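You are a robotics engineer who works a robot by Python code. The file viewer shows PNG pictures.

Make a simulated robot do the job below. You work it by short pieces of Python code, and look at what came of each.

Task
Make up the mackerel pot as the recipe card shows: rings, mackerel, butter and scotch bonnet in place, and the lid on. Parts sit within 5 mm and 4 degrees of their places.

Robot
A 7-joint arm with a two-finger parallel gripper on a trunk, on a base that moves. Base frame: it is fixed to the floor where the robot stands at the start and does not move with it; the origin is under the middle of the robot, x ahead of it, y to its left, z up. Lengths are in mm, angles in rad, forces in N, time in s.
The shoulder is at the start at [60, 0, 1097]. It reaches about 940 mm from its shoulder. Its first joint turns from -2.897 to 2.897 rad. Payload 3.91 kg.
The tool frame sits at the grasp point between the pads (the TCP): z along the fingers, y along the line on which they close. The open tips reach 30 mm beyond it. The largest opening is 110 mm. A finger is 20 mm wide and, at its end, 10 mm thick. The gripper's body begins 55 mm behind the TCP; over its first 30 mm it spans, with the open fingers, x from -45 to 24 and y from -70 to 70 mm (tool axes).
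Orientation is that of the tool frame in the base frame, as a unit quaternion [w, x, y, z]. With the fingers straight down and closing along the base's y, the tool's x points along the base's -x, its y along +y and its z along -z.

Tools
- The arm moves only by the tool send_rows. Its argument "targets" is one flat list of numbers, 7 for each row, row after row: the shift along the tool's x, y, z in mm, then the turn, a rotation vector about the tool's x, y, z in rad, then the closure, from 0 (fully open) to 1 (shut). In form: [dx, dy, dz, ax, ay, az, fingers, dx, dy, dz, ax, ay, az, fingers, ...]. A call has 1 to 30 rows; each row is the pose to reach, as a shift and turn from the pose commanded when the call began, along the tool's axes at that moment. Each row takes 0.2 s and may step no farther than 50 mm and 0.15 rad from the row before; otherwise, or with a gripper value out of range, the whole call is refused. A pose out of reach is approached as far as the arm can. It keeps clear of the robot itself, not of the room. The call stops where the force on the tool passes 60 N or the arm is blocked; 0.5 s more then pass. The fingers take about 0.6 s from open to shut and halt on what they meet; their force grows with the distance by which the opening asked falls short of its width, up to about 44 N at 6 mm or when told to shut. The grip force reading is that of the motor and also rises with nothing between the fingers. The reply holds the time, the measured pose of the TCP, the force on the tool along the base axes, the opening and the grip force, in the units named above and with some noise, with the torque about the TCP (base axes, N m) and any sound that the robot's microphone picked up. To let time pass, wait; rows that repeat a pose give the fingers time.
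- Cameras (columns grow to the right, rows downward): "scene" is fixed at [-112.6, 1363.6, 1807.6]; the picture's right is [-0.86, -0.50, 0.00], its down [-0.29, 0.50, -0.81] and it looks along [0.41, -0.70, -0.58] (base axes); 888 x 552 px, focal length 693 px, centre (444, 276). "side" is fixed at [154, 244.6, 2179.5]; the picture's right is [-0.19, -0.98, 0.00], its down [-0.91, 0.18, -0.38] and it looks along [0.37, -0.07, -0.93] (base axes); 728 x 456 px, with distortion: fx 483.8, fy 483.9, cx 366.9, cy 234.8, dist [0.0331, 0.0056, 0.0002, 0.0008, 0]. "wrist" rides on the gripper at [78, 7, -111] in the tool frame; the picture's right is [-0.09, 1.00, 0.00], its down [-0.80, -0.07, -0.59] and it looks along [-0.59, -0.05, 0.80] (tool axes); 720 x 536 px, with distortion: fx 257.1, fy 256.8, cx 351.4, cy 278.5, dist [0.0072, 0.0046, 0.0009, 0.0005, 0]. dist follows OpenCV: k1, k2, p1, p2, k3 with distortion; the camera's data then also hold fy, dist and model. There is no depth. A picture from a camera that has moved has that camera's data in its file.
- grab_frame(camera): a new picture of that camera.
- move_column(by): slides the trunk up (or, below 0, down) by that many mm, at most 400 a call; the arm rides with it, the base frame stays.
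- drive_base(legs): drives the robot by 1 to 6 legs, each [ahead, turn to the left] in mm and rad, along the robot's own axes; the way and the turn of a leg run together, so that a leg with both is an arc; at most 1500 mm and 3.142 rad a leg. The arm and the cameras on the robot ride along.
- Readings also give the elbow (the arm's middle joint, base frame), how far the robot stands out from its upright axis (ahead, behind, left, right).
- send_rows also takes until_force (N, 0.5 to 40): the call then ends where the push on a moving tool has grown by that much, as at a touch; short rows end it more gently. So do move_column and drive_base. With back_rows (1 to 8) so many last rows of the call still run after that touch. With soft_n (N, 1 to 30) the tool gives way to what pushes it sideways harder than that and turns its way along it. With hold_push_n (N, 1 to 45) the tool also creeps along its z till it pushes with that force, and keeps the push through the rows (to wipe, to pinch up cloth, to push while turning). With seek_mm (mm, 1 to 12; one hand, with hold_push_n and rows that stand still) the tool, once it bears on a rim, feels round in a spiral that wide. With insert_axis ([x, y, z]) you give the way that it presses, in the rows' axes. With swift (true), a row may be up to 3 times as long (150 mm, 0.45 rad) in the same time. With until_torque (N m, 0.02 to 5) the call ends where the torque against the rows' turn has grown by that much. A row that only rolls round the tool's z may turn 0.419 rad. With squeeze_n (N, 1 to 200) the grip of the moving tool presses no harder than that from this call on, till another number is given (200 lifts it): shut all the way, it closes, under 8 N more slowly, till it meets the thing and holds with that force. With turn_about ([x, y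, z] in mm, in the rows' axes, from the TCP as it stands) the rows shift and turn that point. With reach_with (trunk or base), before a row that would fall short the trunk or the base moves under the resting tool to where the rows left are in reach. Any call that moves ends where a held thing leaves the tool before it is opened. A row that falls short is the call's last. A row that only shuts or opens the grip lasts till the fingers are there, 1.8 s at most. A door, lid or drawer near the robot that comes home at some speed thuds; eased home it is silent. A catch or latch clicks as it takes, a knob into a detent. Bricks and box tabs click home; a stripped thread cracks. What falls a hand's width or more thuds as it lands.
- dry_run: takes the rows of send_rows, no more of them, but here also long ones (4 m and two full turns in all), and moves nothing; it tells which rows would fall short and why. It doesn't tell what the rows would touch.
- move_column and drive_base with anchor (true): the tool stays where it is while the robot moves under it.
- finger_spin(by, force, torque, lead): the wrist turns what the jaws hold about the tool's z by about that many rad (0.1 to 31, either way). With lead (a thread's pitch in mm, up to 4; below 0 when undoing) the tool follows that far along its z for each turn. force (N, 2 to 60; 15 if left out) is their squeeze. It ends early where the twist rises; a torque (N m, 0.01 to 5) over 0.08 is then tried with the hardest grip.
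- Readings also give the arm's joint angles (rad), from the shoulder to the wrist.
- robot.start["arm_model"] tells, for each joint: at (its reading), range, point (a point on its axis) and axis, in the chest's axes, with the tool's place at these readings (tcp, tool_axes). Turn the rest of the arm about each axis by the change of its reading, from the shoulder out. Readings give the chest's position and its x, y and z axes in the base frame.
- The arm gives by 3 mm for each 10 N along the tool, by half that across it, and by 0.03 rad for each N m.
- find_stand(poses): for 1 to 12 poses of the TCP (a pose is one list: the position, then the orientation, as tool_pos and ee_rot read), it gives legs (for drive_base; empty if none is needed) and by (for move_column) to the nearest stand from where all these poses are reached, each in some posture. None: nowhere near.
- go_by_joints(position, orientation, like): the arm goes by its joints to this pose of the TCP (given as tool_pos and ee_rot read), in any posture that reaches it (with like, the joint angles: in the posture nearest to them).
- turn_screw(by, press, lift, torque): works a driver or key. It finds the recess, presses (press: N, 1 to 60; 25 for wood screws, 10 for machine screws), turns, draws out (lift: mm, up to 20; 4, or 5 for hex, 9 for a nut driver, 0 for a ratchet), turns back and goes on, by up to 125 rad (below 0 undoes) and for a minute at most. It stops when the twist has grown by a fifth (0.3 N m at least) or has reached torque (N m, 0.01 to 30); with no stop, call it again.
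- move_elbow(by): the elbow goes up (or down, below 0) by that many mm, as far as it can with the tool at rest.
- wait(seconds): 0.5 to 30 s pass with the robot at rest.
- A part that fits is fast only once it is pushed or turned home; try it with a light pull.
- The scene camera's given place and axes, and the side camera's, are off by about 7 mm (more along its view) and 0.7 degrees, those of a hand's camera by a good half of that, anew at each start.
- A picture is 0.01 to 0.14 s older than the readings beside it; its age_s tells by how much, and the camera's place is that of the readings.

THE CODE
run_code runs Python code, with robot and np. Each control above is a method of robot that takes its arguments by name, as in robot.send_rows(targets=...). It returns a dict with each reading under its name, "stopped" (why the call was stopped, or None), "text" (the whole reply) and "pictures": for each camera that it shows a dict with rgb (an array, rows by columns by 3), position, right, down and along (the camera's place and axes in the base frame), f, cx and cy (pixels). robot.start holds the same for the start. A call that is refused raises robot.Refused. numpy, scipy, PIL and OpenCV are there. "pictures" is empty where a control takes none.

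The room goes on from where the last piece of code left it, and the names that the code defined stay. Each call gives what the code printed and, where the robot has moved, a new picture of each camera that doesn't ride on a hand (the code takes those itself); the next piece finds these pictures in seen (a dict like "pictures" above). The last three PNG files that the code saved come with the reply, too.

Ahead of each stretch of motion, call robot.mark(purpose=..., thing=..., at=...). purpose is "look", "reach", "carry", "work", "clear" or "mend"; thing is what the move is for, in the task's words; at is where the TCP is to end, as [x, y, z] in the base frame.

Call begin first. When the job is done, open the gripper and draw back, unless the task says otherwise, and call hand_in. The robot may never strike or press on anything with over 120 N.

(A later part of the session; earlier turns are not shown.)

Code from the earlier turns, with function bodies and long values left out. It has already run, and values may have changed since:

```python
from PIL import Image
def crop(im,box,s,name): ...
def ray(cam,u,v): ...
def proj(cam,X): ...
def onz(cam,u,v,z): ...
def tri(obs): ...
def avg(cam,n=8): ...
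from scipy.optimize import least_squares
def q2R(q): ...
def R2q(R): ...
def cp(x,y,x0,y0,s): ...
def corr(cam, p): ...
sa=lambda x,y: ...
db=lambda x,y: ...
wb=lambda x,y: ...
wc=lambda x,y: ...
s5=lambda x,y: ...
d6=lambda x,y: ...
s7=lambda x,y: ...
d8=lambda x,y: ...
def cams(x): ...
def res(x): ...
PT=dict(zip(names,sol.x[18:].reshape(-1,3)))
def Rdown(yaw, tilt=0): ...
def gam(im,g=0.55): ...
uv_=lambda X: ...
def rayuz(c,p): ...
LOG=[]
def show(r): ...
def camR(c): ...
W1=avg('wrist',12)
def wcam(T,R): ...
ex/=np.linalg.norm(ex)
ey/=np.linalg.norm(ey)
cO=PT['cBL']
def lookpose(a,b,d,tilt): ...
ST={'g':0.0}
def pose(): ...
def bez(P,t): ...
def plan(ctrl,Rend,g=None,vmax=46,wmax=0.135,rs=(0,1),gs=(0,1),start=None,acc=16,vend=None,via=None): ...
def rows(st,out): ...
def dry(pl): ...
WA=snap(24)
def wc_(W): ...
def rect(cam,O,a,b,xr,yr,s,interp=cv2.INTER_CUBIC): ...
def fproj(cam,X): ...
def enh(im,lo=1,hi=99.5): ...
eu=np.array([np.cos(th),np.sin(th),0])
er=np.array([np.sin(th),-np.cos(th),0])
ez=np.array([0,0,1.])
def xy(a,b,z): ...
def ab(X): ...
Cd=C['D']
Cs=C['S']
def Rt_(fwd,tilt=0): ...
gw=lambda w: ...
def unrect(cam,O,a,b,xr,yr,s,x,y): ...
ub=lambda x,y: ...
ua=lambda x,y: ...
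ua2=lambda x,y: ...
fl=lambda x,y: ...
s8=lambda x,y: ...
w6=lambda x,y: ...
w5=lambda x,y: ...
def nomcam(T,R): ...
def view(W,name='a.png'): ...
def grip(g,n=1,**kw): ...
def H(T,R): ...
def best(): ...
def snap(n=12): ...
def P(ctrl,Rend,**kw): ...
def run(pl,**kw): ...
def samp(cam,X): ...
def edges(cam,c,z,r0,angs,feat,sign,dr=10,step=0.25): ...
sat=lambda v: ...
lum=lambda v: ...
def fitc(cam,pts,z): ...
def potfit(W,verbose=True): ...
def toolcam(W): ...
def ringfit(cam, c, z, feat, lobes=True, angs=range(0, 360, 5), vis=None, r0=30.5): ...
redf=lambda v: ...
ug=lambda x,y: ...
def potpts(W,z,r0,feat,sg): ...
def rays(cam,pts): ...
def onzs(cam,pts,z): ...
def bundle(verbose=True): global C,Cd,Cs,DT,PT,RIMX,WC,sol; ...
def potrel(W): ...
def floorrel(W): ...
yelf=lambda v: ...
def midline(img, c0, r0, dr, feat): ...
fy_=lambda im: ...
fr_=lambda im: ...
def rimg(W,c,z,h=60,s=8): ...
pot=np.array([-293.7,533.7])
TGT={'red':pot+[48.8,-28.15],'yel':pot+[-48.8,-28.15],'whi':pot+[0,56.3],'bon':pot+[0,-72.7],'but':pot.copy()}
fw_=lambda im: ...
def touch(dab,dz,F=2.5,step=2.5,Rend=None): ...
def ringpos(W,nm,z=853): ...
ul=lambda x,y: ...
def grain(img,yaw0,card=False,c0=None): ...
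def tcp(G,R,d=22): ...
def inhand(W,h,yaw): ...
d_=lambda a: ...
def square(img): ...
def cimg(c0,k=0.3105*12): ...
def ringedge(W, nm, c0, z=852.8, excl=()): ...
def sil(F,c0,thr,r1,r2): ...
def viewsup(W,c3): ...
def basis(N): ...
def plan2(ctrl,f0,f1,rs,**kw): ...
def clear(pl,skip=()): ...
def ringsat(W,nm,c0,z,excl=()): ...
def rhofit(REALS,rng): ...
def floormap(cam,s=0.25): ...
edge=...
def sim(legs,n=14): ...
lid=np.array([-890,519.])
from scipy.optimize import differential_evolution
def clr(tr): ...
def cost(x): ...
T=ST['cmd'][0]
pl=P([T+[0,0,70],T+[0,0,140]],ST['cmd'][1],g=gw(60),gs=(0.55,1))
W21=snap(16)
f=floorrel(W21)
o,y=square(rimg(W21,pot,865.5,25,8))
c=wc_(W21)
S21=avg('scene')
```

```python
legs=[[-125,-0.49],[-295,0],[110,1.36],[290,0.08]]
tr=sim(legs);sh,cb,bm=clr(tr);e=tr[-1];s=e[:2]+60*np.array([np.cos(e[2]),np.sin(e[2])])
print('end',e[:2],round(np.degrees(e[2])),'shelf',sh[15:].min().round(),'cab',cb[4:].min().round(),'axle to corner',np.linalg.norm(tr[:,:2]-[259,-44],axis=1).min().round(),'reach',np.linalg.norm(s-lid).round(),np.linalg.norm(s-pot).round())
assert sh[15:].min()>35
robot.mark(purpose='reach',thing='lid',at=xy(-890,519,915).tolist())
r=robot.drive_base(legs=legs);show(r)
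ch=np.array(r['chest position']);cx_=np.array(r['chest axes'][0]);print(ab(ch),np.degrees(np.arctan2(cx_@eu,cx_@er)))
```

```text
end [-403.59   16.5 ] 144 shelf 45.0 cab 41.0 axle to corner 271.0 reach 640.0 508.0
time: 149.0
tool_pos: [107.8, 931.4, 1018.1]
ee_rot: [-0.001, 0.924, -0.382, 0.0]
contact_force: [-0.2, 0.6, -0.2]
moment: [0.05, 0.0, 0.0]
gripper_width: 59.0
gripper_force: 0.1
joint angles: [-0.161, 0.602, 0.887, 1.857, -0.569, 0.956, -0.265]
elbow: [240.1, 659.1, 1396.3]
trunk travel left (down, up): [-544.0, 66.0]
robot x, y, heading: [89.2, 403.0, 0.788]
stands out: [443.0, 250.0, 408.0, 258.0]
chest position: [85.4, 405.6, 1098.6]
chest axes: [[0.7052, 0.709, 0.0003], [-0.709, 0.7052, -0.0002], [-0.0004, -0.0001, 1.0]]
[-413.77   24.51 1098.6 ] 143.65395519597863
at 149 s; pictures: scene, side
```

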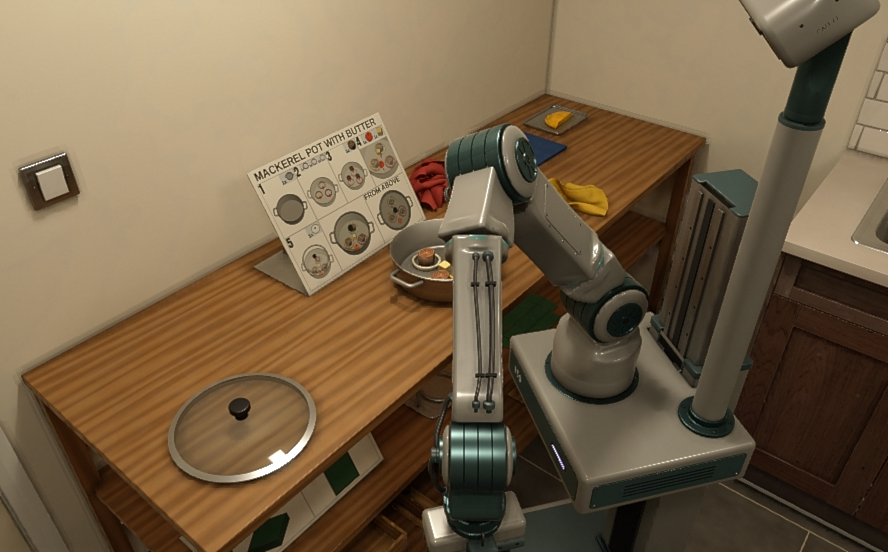

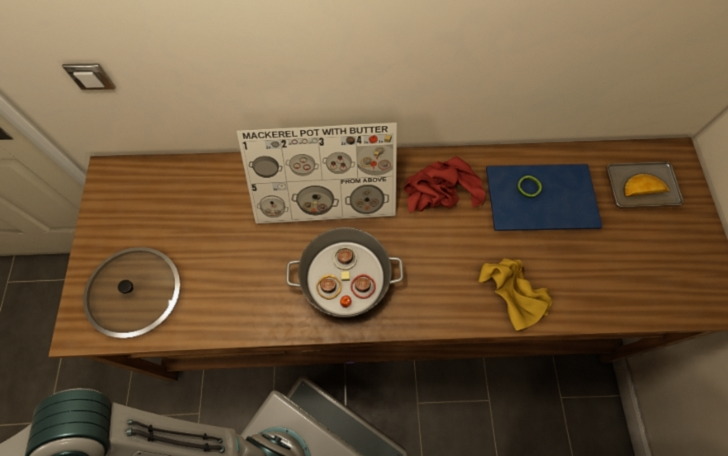

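```python
S22=avg('scene',12);D22=avg('side',12)
crop(gam(S22['rgb'],.8),(160,362,325,492),8,'a.png')
crop(gam(D22['rgb'],.8),(75,240,190,345),8,'b.png')
Image.fromarray(enh(rect(wc_(WA),cO,ex,ey,(60,130),(95,135),14))).save('c.png')
print(ab(PT['knob']))
```

```text
[-890.2   517.85  891.81]
at 149 s; pictures: a.png, b.png, c.png
```

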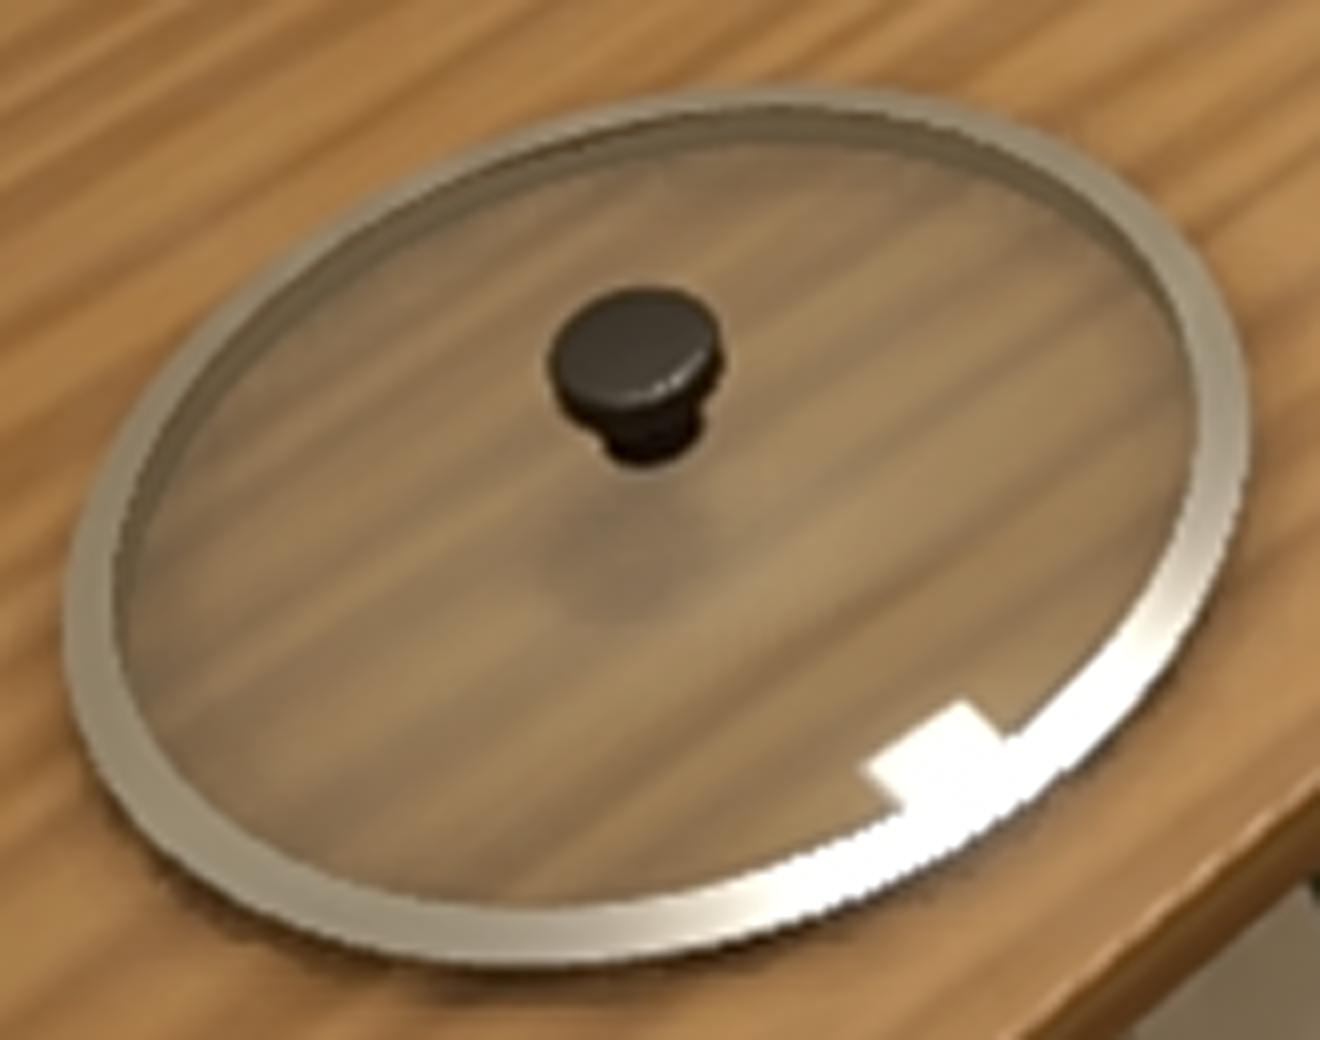

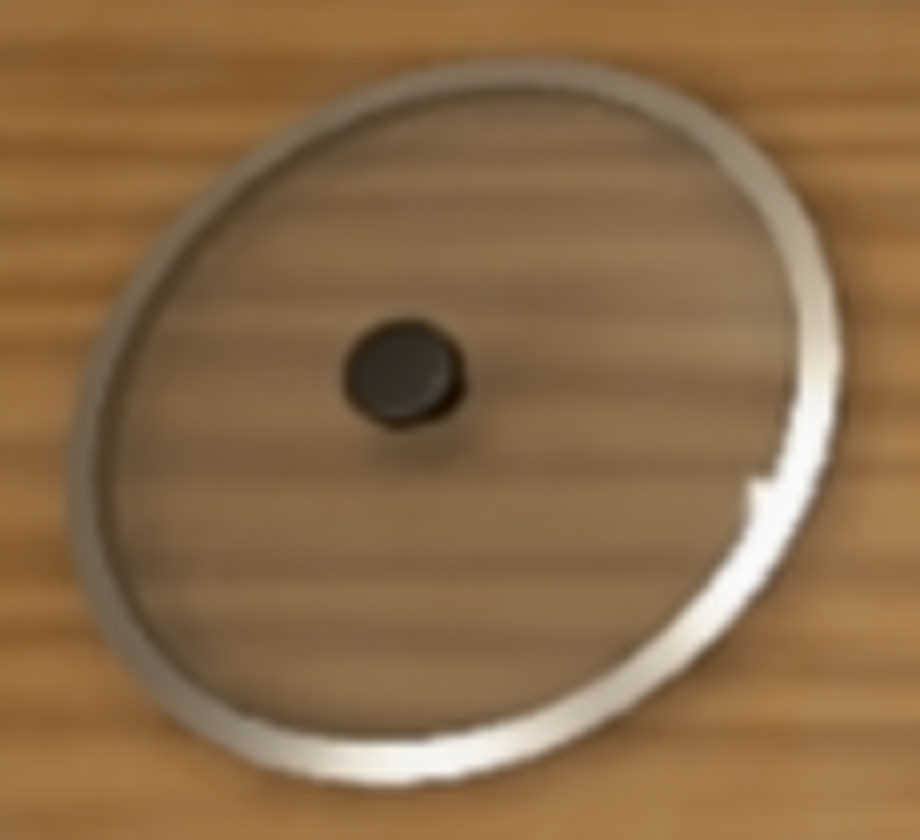

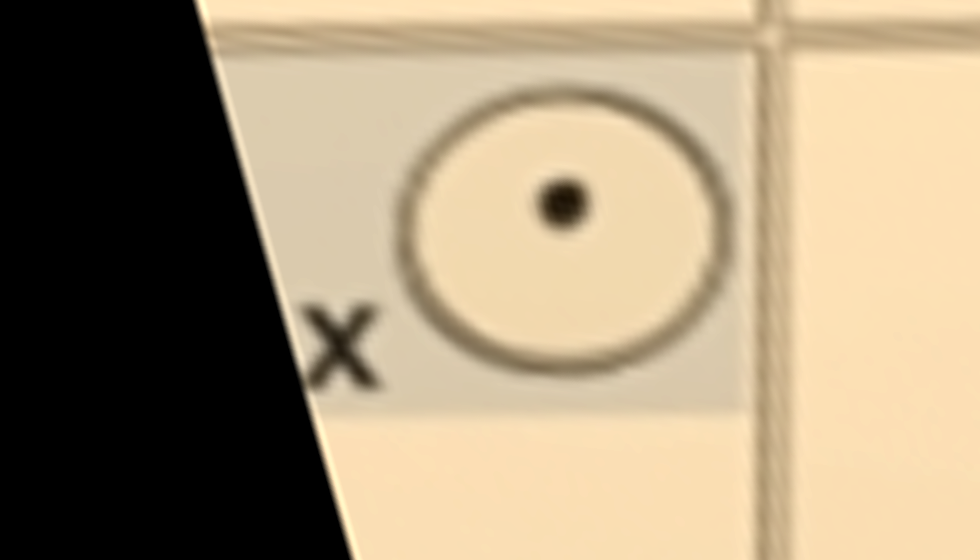

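```python
s_=lambda x,y:cp(x,y,160,362,8);d__=lambda x,y:cp(x,y,75,240,8)
print('knob top',[ (ab(X),e_) for X,e_ in [tri([(Cs,*s_(634,346)),(Cd,*d__(399,370))])]])
ST['cmd']=best();ST['g']=gw(60)
RL=Rt_(180);Tp=xy(-890.5,518,948);T=ST['cmd'][0]
pl=P([xy(-900,250,1030),Tp+[0,0,60],Tp],RL,rs=(0.05,0.9))
dry(pl)
robot.mark(purpose='reach',thing='lid',at=xy(-890.5,518,903).tolist())
r=run(pl)
W23=snap(16);view(W23)
Image.fromarray(gam(rect(wc_(W23),893*ez,er,eu,(-890-50,-890+50),(518-50,518+50),8),.55)).save('b.png')
Image.fromarray(gam(rect(wc_(W23),851*ez,er,eu,(-890-150,-890+150),(518-150,518+150),4),.8)).save('c.png');print(ab(wc_(W23)['position']))
```

```text
knob top [(array([-890.24,  518.17,  892.09]), [0.2, 0.2])]
15 rows: every row is in reach
stopped None | t 152.5 ab [-890.3  517.6  946.7] err cam [ 0.3 -0.4 -1. ] err read [ 0.2 -0.4 -1.7] rot [0.05 0.14 0.03]
 F [0.0, 0.0, -0.5] w 59.0 gf 0.1 q [0.483, 0.932, 0.531, 1.293, -0.485, 1.045, -0.522] trunk [-544.0, 66.0]
  ["joints allow a turn about the tool's z of: [4.363, -2.793]"]
[-808.56  509.09 1056.91]
at 152 s; pictures: scene, side, a.png, b.png, c.png
```

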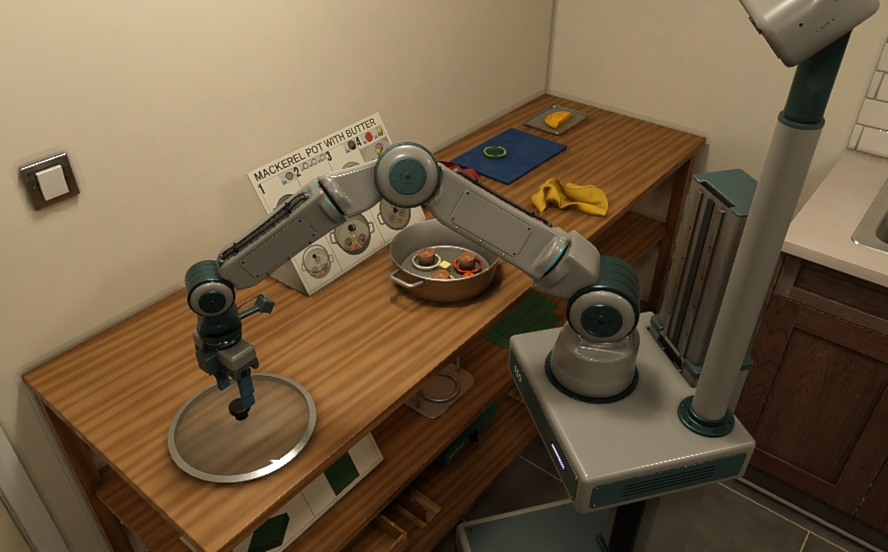

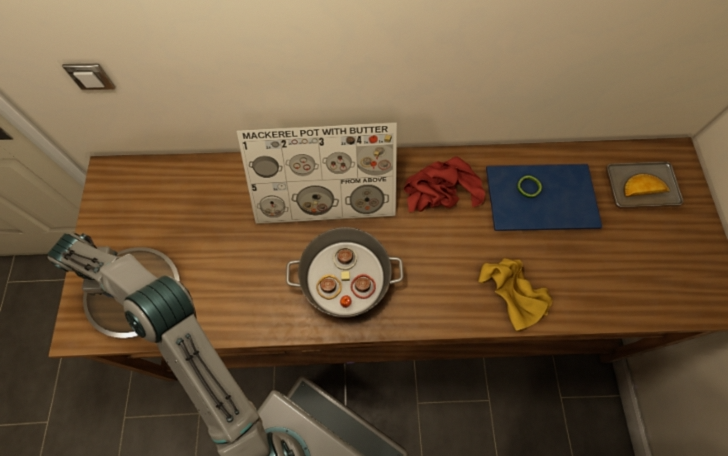

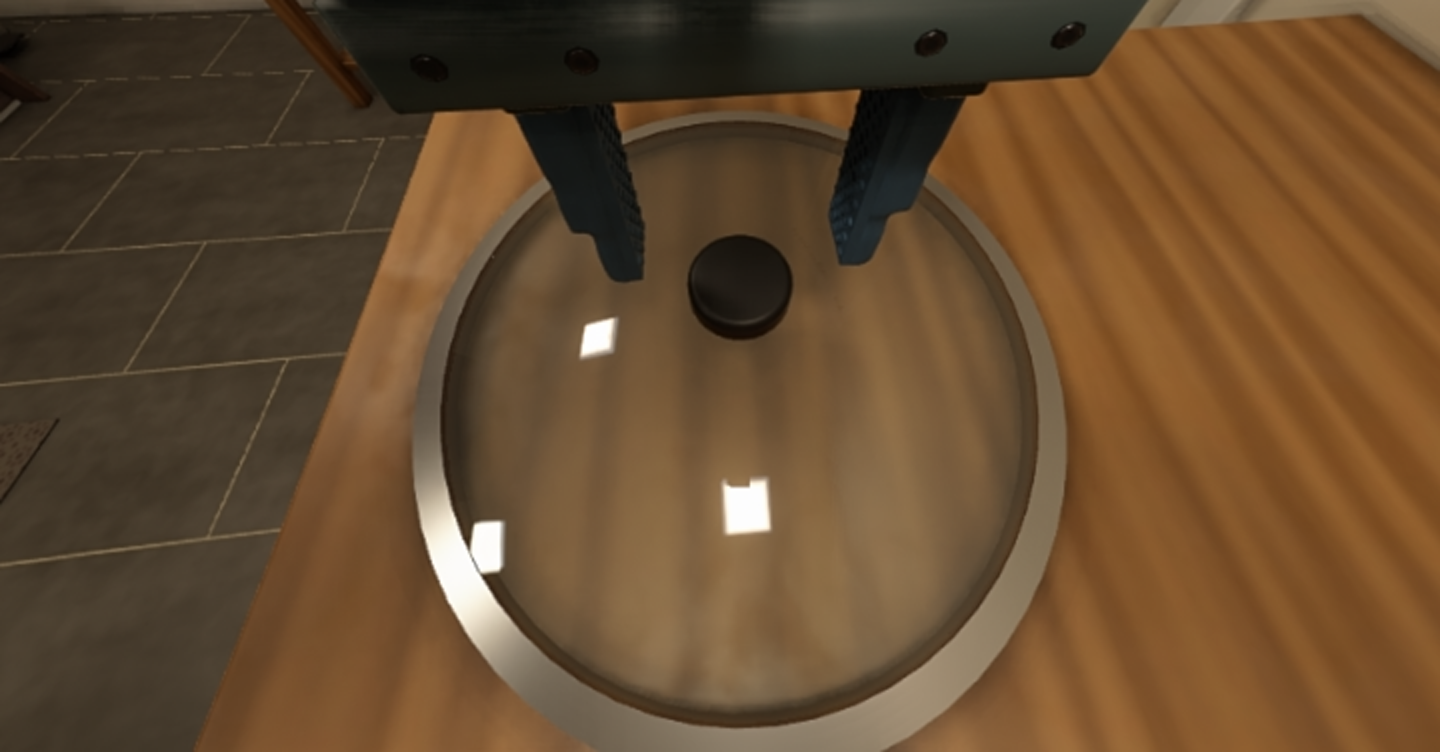

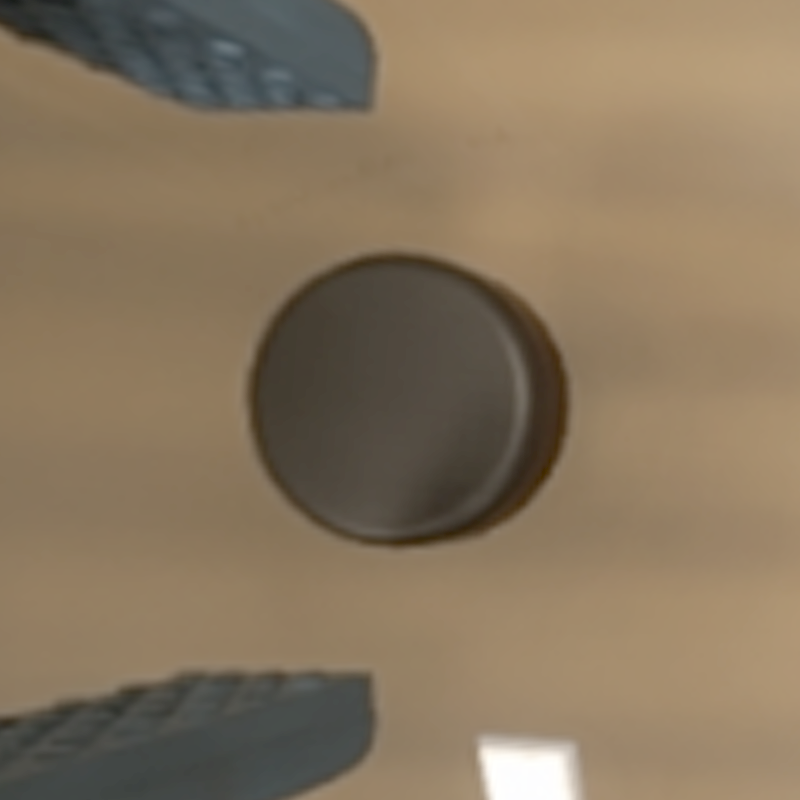

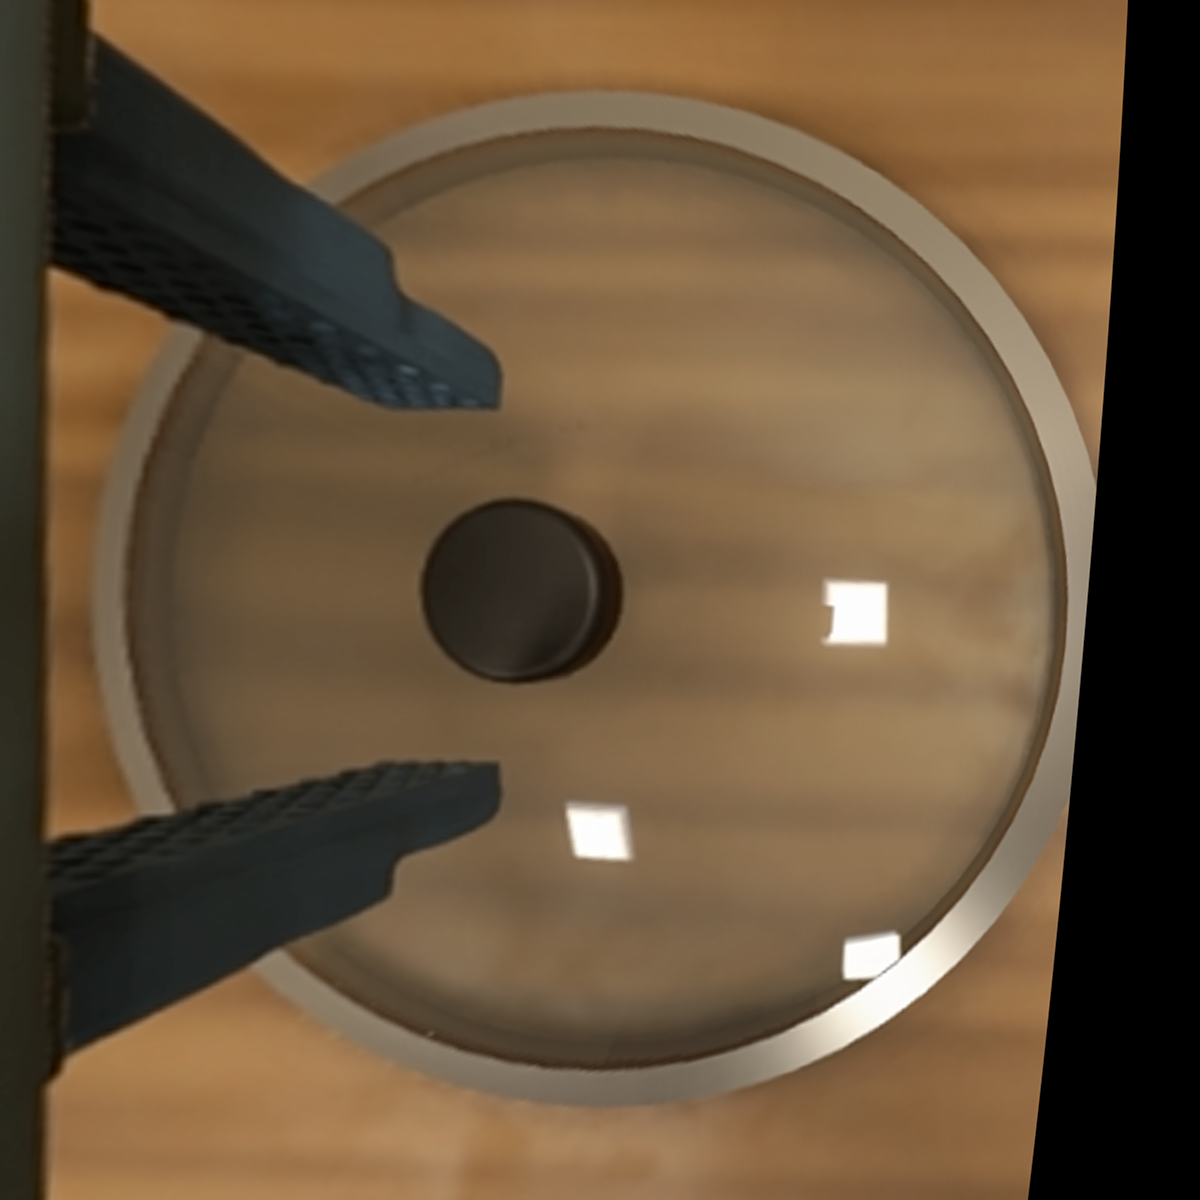

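```python
Tg=xy(-890.2,518.6,902.5)
r=run(P([Tg+[0,0,20],Tg],RL,acc=12))
r=grip(1,squeeze_n=40)
W24=snap(12);view(W24)
print(ab(W24['T']))
def lidfit(W,zrel=-51.5):
    # the lid rim's outer edge in the tool's frame
    c=wc_(W);G=ab(W['T']);T,R=W['T'],W['R']
    e=[x for x in edges(c,G[:2],G[2]+zrel,127.4,list(range(35,135,2))+list(range(225,325,2)),sat,1,dr=5) if x[0][1]<316]
    p=[x[0] for x in e]
    s=least_squares(lambda x:np.linalg.norm(onzs(c,p,x[2])-x[:2],axis=1)-127.4,np.r_[G[:2],G[2]+zrel],loss='cauchy',f_scale=0.3)
    print('lid rel tool',s.x-G,len(p),np.median(abs(s.fun)).round(2));return s.x
lidfit(W23,-96);lidfit(W24)
T=ST['cmd'][0]
Tq=xy(pot[0],pot[1],902+73+22)
pl=P([T+[0,0,150],xy(-760,500,1050),xy(-450,510,1050),Tq+[0,0,55],Tq],RL,vmax=40,acc=11)
dry(pl);print([ab(o[0]).round().tolist() for o in pl[1]])
```

```text
stopped None | t 153.6 ab [-889.   518.3  901.5] err cam [ 1.5 -0.2 -0.9] err read [ 0.8 -0.5 -1.2] rot [0.08 0.02 0.05]
 F [-0.1, -1.2, 0.7] w 59.0 gf 0.1 q [0.469, 0.997, 0.499, 1.302, -0.508, 0.969, -0.511] trunk [-544.0, 66.0]
  ["joints allow a turn about the tool's z of: [4.363, -2.793]"]
grip: w 37.0 gf 44.3 F [-0.5, 0.3, -0.2] pos [-889.4  519.8  901.6] stopped None t 155.0
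[-889.37  519.16  901.39]
lid rel tool [  0.34   0.8  -96.03] 100 0.25
lid rel tool [ -0.02   0.28 -50.85] 92 0.21
20 rows: every row is in reach
[[-890.0, 519.0, 915.0], [-887.0, 518.0, 937.0], [-874.0, 517.0, 969.0], [-847.0, 515.0, 996.0], [-812.0, 513.0, 1014.0], [-774.0, 512.0, 1026.0], [-735.0, 512.0, 1033.0], [-696.0, 511.0, 1038.0], [-655.0, 512.0, 1042.0], [-617.0, 513.0, 1044.0], [-577.0, 514.0, 1045.0], [-537.0, 515.0, 1045.0], [-497.0, 517.0, 1045.0], [-458.0, 519.0, 1044.0], [-418.0, 522.0, 1041.0], [-380.0, 525.0, 1037.0], [-341.0, 528.0, 1031.0], [-311.0, 531.0, 1021.0], [-296.0, 533.0, 1007.0], [-294.0, 534.0, 997.0]]
at 155 s; pictures: scene, side, a.png
```

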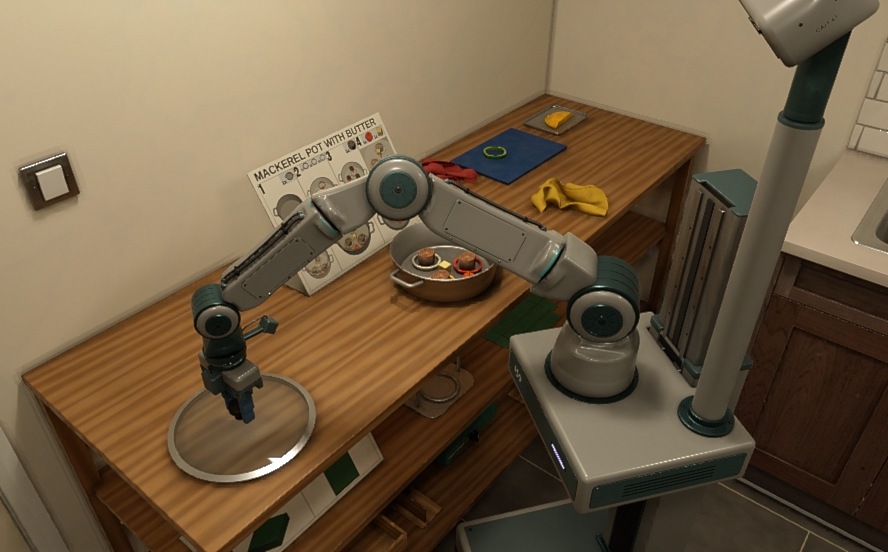

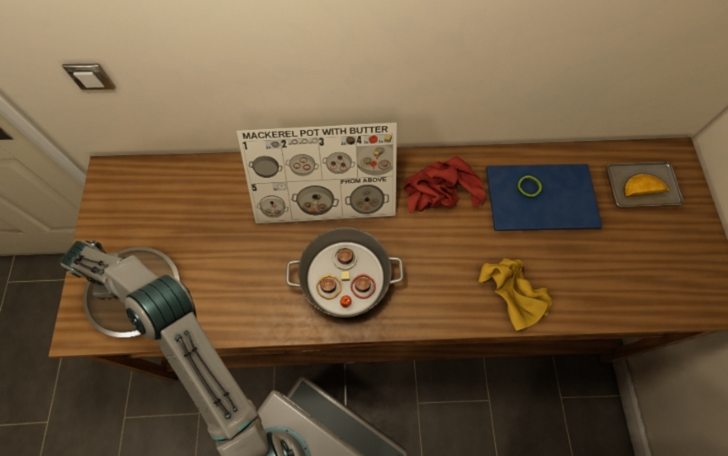

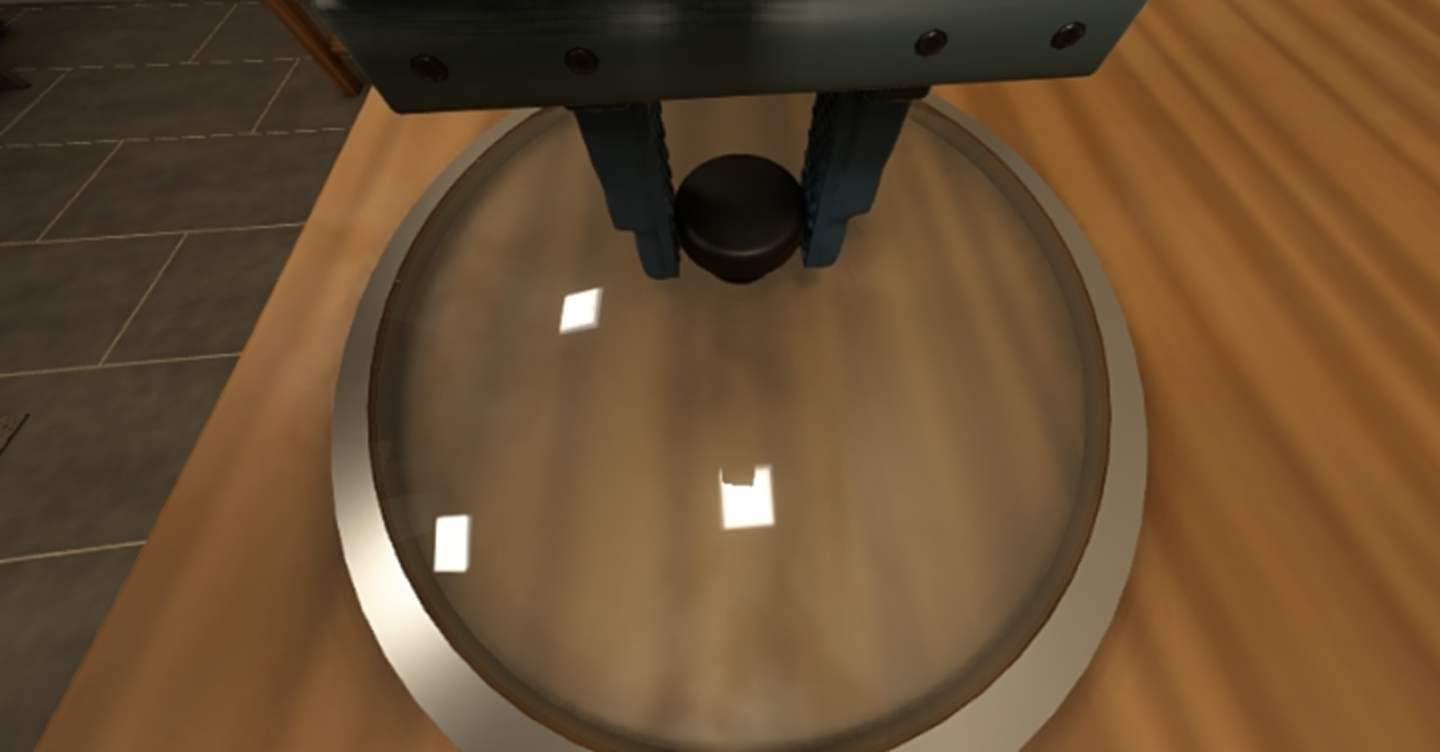

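```python
Tq=xy(pot[0]-0.8,pot[1],990)
pl=P([T+[0,0,150],xy(-760,500,1040),xy(-450,510,1040),Tq+[0,0,50],Tq],RL,vmax=42,acc=11)
robot.mark(purpose='carry',thing='lid',at=xy(pot[0],pot[1],967).tolist())
r=run(pl)
W25=snap(16);view(W25);G=ab(W25['T'])
lx=lidfit(W25);f=floorrel(W25);print('lid - pot',lx[:2]-f[:2])
for nm in ('yel','red','whi'):
    try:
        y,off,sz=grain(enh(rimg(W25,TGT[nm],876,30,8)),0);print(nm,off)
    except Exception as e_: print(nm,'not seen')
S25=avg('scene');crop(gam(S25['rgb'],.8),(375,170,520,315),7,'b.png')
```

```text
stopped None | t 159.4 ab [-292.5  532.9  990.3] err cam [ 2.  -0.5  0.8] err read [ 2.  -1.2 -0.3] rot [-0.15 -0.06  0.04]
 F [-0.6, 0.6, -5.5] w 37.0 gf 43.9 q [1.667, 0.574, 0.511, 1.81, -0.363, 0.852, -1.616] trunk [-544.0, 66.0]
  ["joints allow a turn about the tool's z of: [5.76, -1.92]"]
lid rel tool [  0.54   0.42 -51.35] 92 0.27
floor in this view [-293.82  534.1   846.78] 83 0.15
lid - pot [ 1.84 -0.81]
yaw 9.2 off [4.7 3.7] size [139.2  95.1] 0.783 64
yel [4.73 3.67]
yaw 0.1 off [-0.2  0.2] size [129.4  86.5] 0.85 239
red [-0.23  0.18]
yaw -0.3 off [1.6 0.4] size [130.9  87.4] 0.836 236
whi [1.62 0.42]
at 159 s; pictures: scene, side, a.png, b.png
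```

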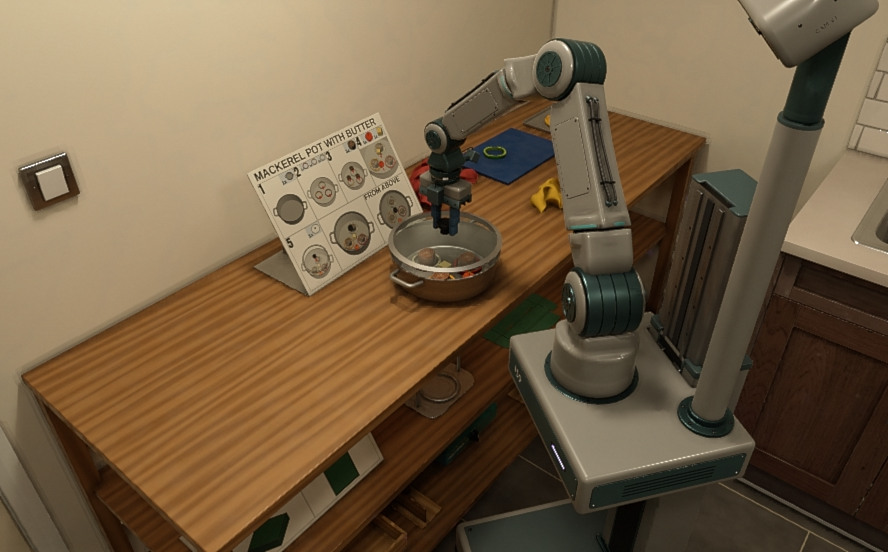

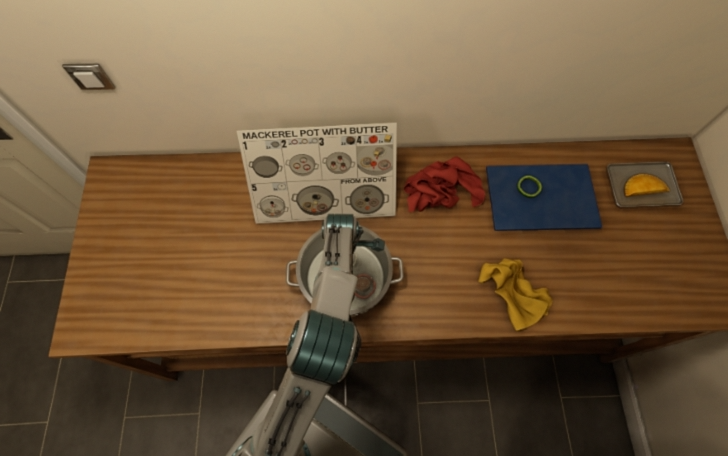

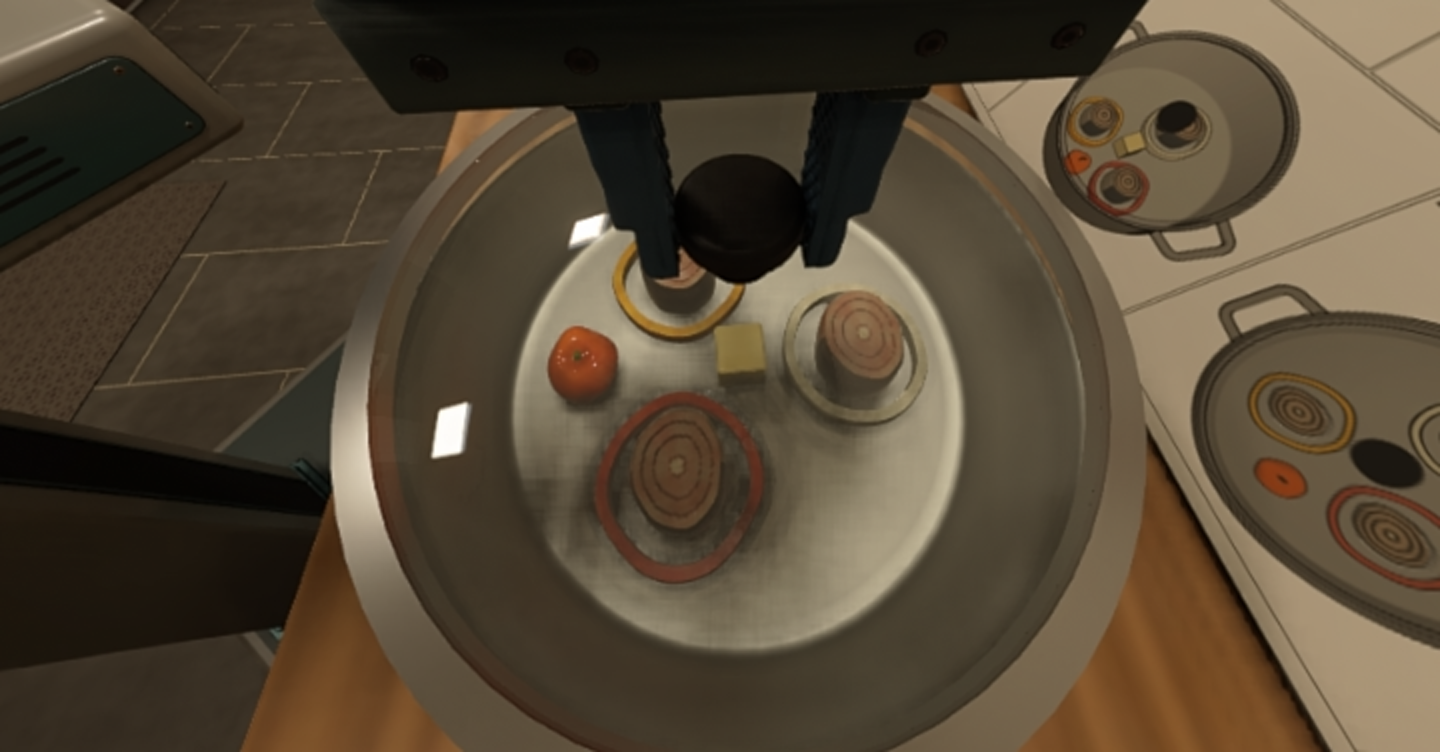

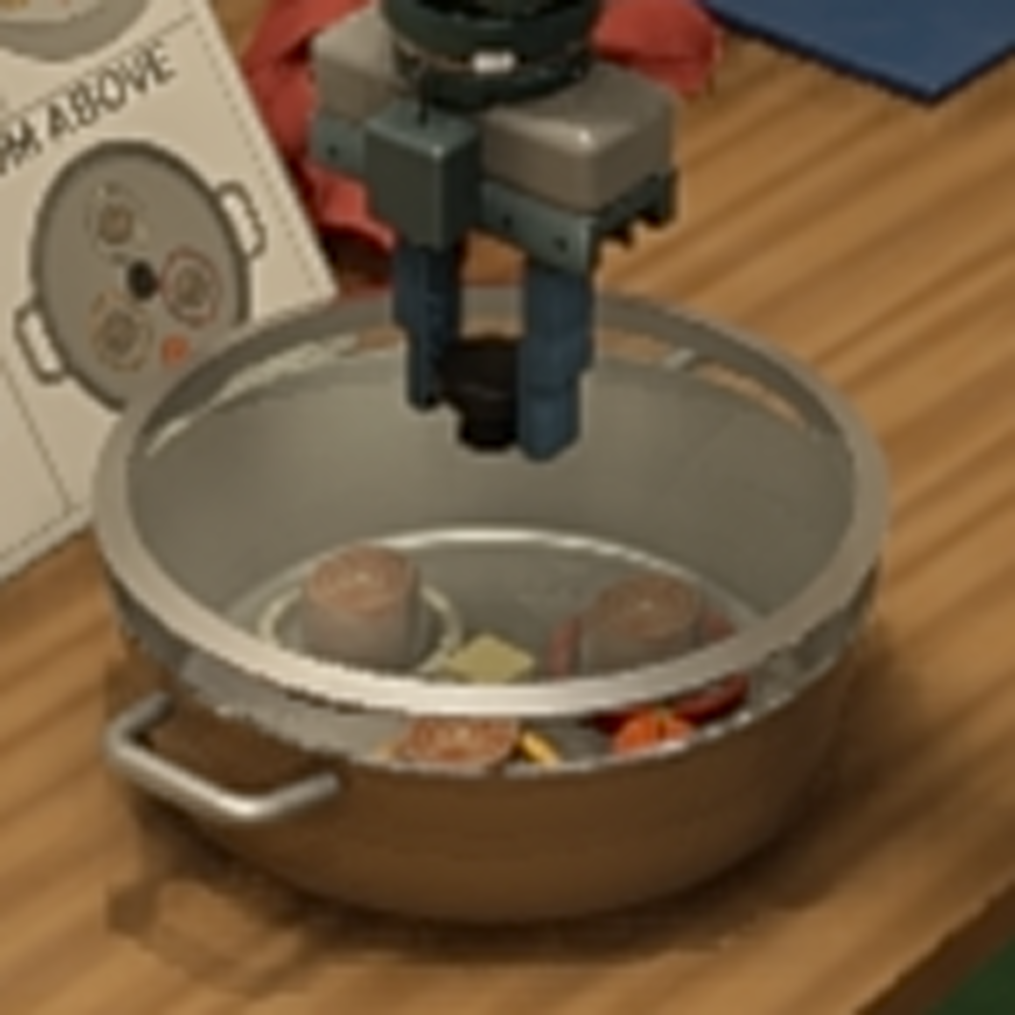

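```python
r=touch((-1.9,0.6),30,F=6,step=3)
W26=snap(16);view(W26);G=ab(W26['T'])
lx=lidfit(W26);f=floorrel(W26);print('lid - pot',lx[:2]-f[:2],'lid rim z',lx[2],r['moment'])
S26=avg('scene');crop(gam(S26['rgb'],.8),(375,170,520,315),7,'b.png')
```

```text
stopped stopped in row 9: the force on the tool changed by as much as was asked; the commanded pose now lies on the row's line, as far along as the tool got | t 161.7 ab [-293.8  534.3  969.5] err cam [ 2.3 -0.4  8.7] err read [ 2.8  0.4 10.3] rot [-0.14  0.12  0.03]
 F [-0.2, 0.0, -4.7] w 37.0 gf 43.3 q [1.646, 0.607, 0.49, 1.82, -0.384, 0.81, -1.597] trunk [-544.0, 66.0]
  ["joints allow a turn about the tool's z of: [5.76, -1.92]", "stopped in row 9: the force on the tool changed by as much as was asked; the commanded pose now lies on the row's line, as far along as the tool got"]
lid rel tool [  0.21   0.24 -50.93] 92 0.32
floor in this view [-293.5   534.34  846.71] 84 0.11
lid - pot [-0.13  0.18] lid rim z 918.5596653224566 [0.03, 0.05, 0.0]
at 162 s; pictures: scene, side, a.png, b.png
```

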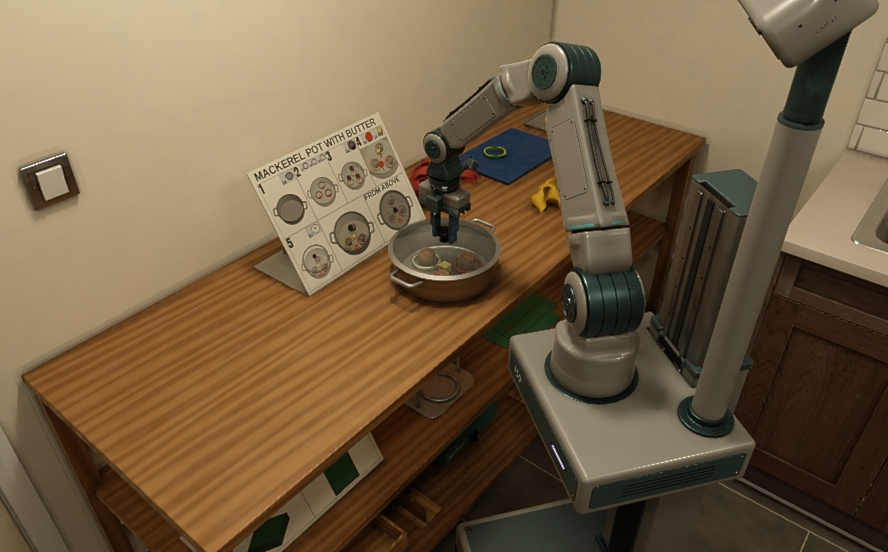

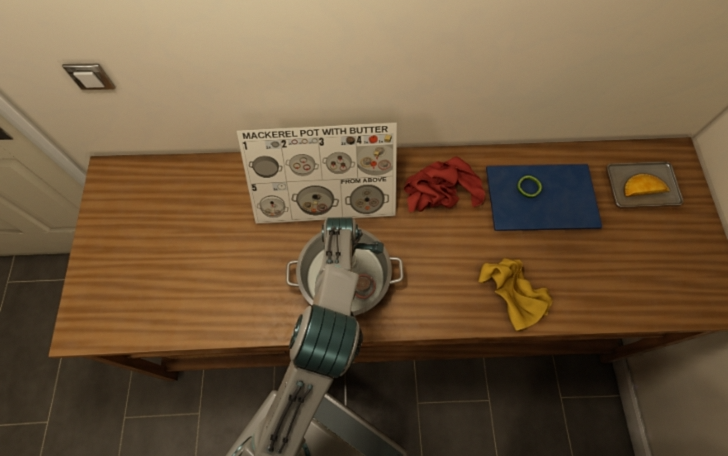

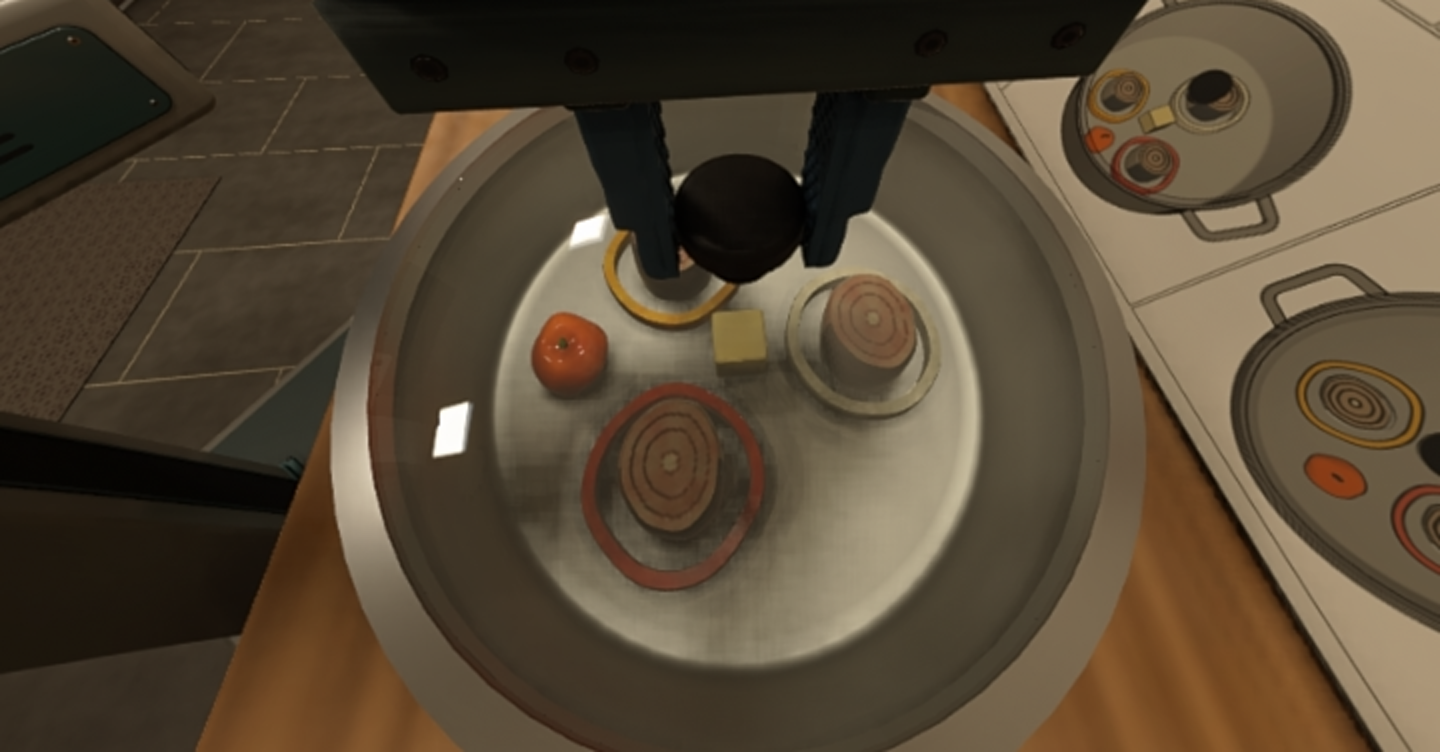

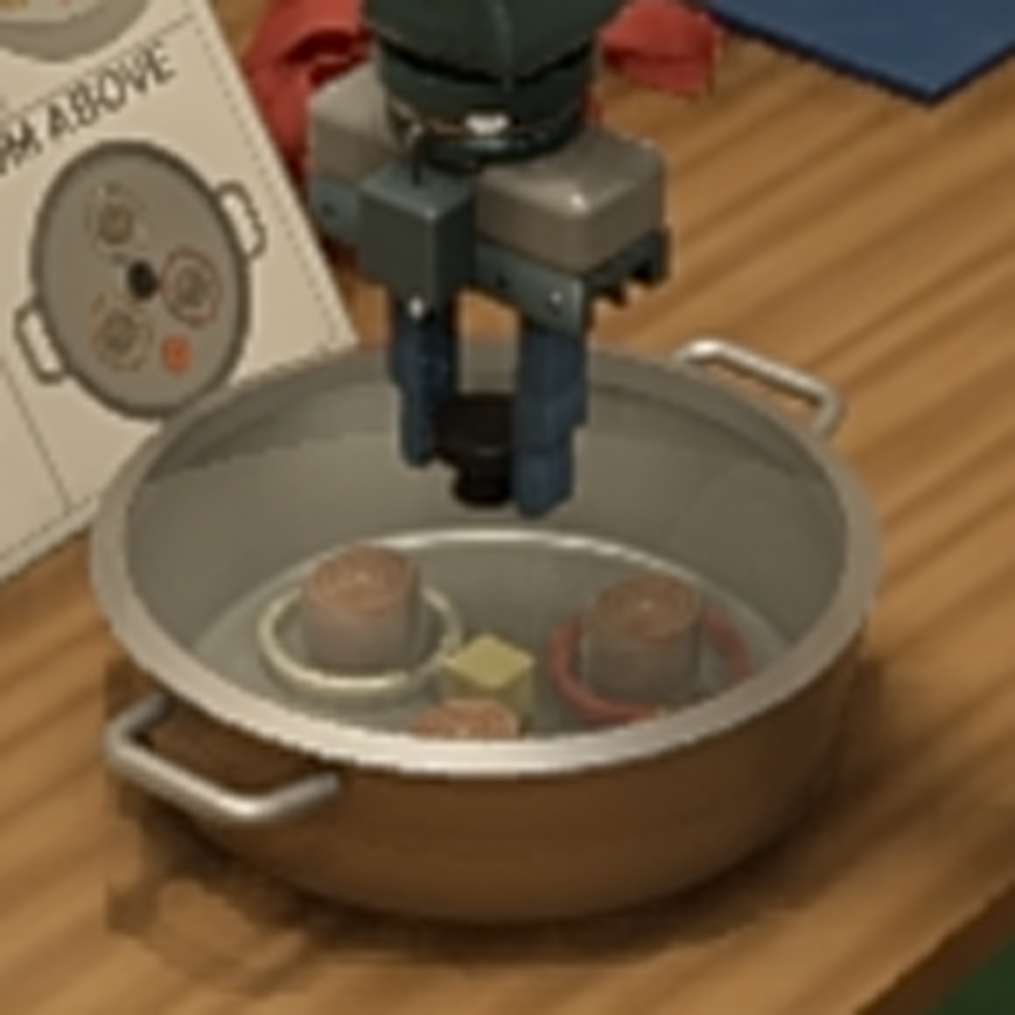

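```python
import inspect
print(ST.keys())
print(ab(ST['cmd'][0]), ST['g'])
```

```text
dict_keys(['g', 'cmd'])
[-296.4   534.3   969.49] 1.0
at 162 s; pictures: none, as the robot has not moved
```

```python
T,R=ST['cmd']
robot.mark(purpose='carry',thing='lid',at=[float(v) for v in (T-ez*3.2)])
out=[(T-ez*d,R,1.0) for d in (1.6,3.2)]
r=run(((T,R),out))
print(r['text'])
```

```text
stopped None | t 162.2 ab [-294.9  533.4  969.5] err cam [ 1.8 -0.7  2.1] err read [ 1.2 -1.1  4.3] rot [-0.15  0.2   0.04]
 F [0.9, -0.7, -1.9] w 37.0 gf 44.4 q [1.644, 0.609, 0.49, 1.82, -0.384, 0.81, -1.595] trunk [-544.0, 66.0]
  ["joints allow a turn about the tool's z of: [5.76, -1.92]"]
time: 162.2
tool_pos: [571.0, 213.1, 970.6]
ee_rot: [-0.001, -0.653, 0.757, 0.0]
contact_force: [0.9, -0.7, -1.9]
moment: [-0.02, 0.14, 0.03]
gripper_width: 37.0
gripper_force: 44.4
joint angles: [1.644, 0.609, 0.49, 1.82, -0.384, 0.81, -1.595]
elbow: [302.4, 274.4, 1392.3]
joints allow a turn about the tool's z of: [5.76, -1.92]
trunk travel left (down, up): [-544.0, 66.0]
robot x, y, heading: [89.1, 403.0, 0.786]
stands out: [264.0, 250.0, 258.0, 543.0]
chest position: [86.3, 404.8, 1099.0]
chest axes: [[0.7053, 0.7089, 0.0001], [-0.7089, 0.7053, -0.0002], [-0.0002, 0.0001, 1.0]]
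at 162 s; pictures: scene, side
```

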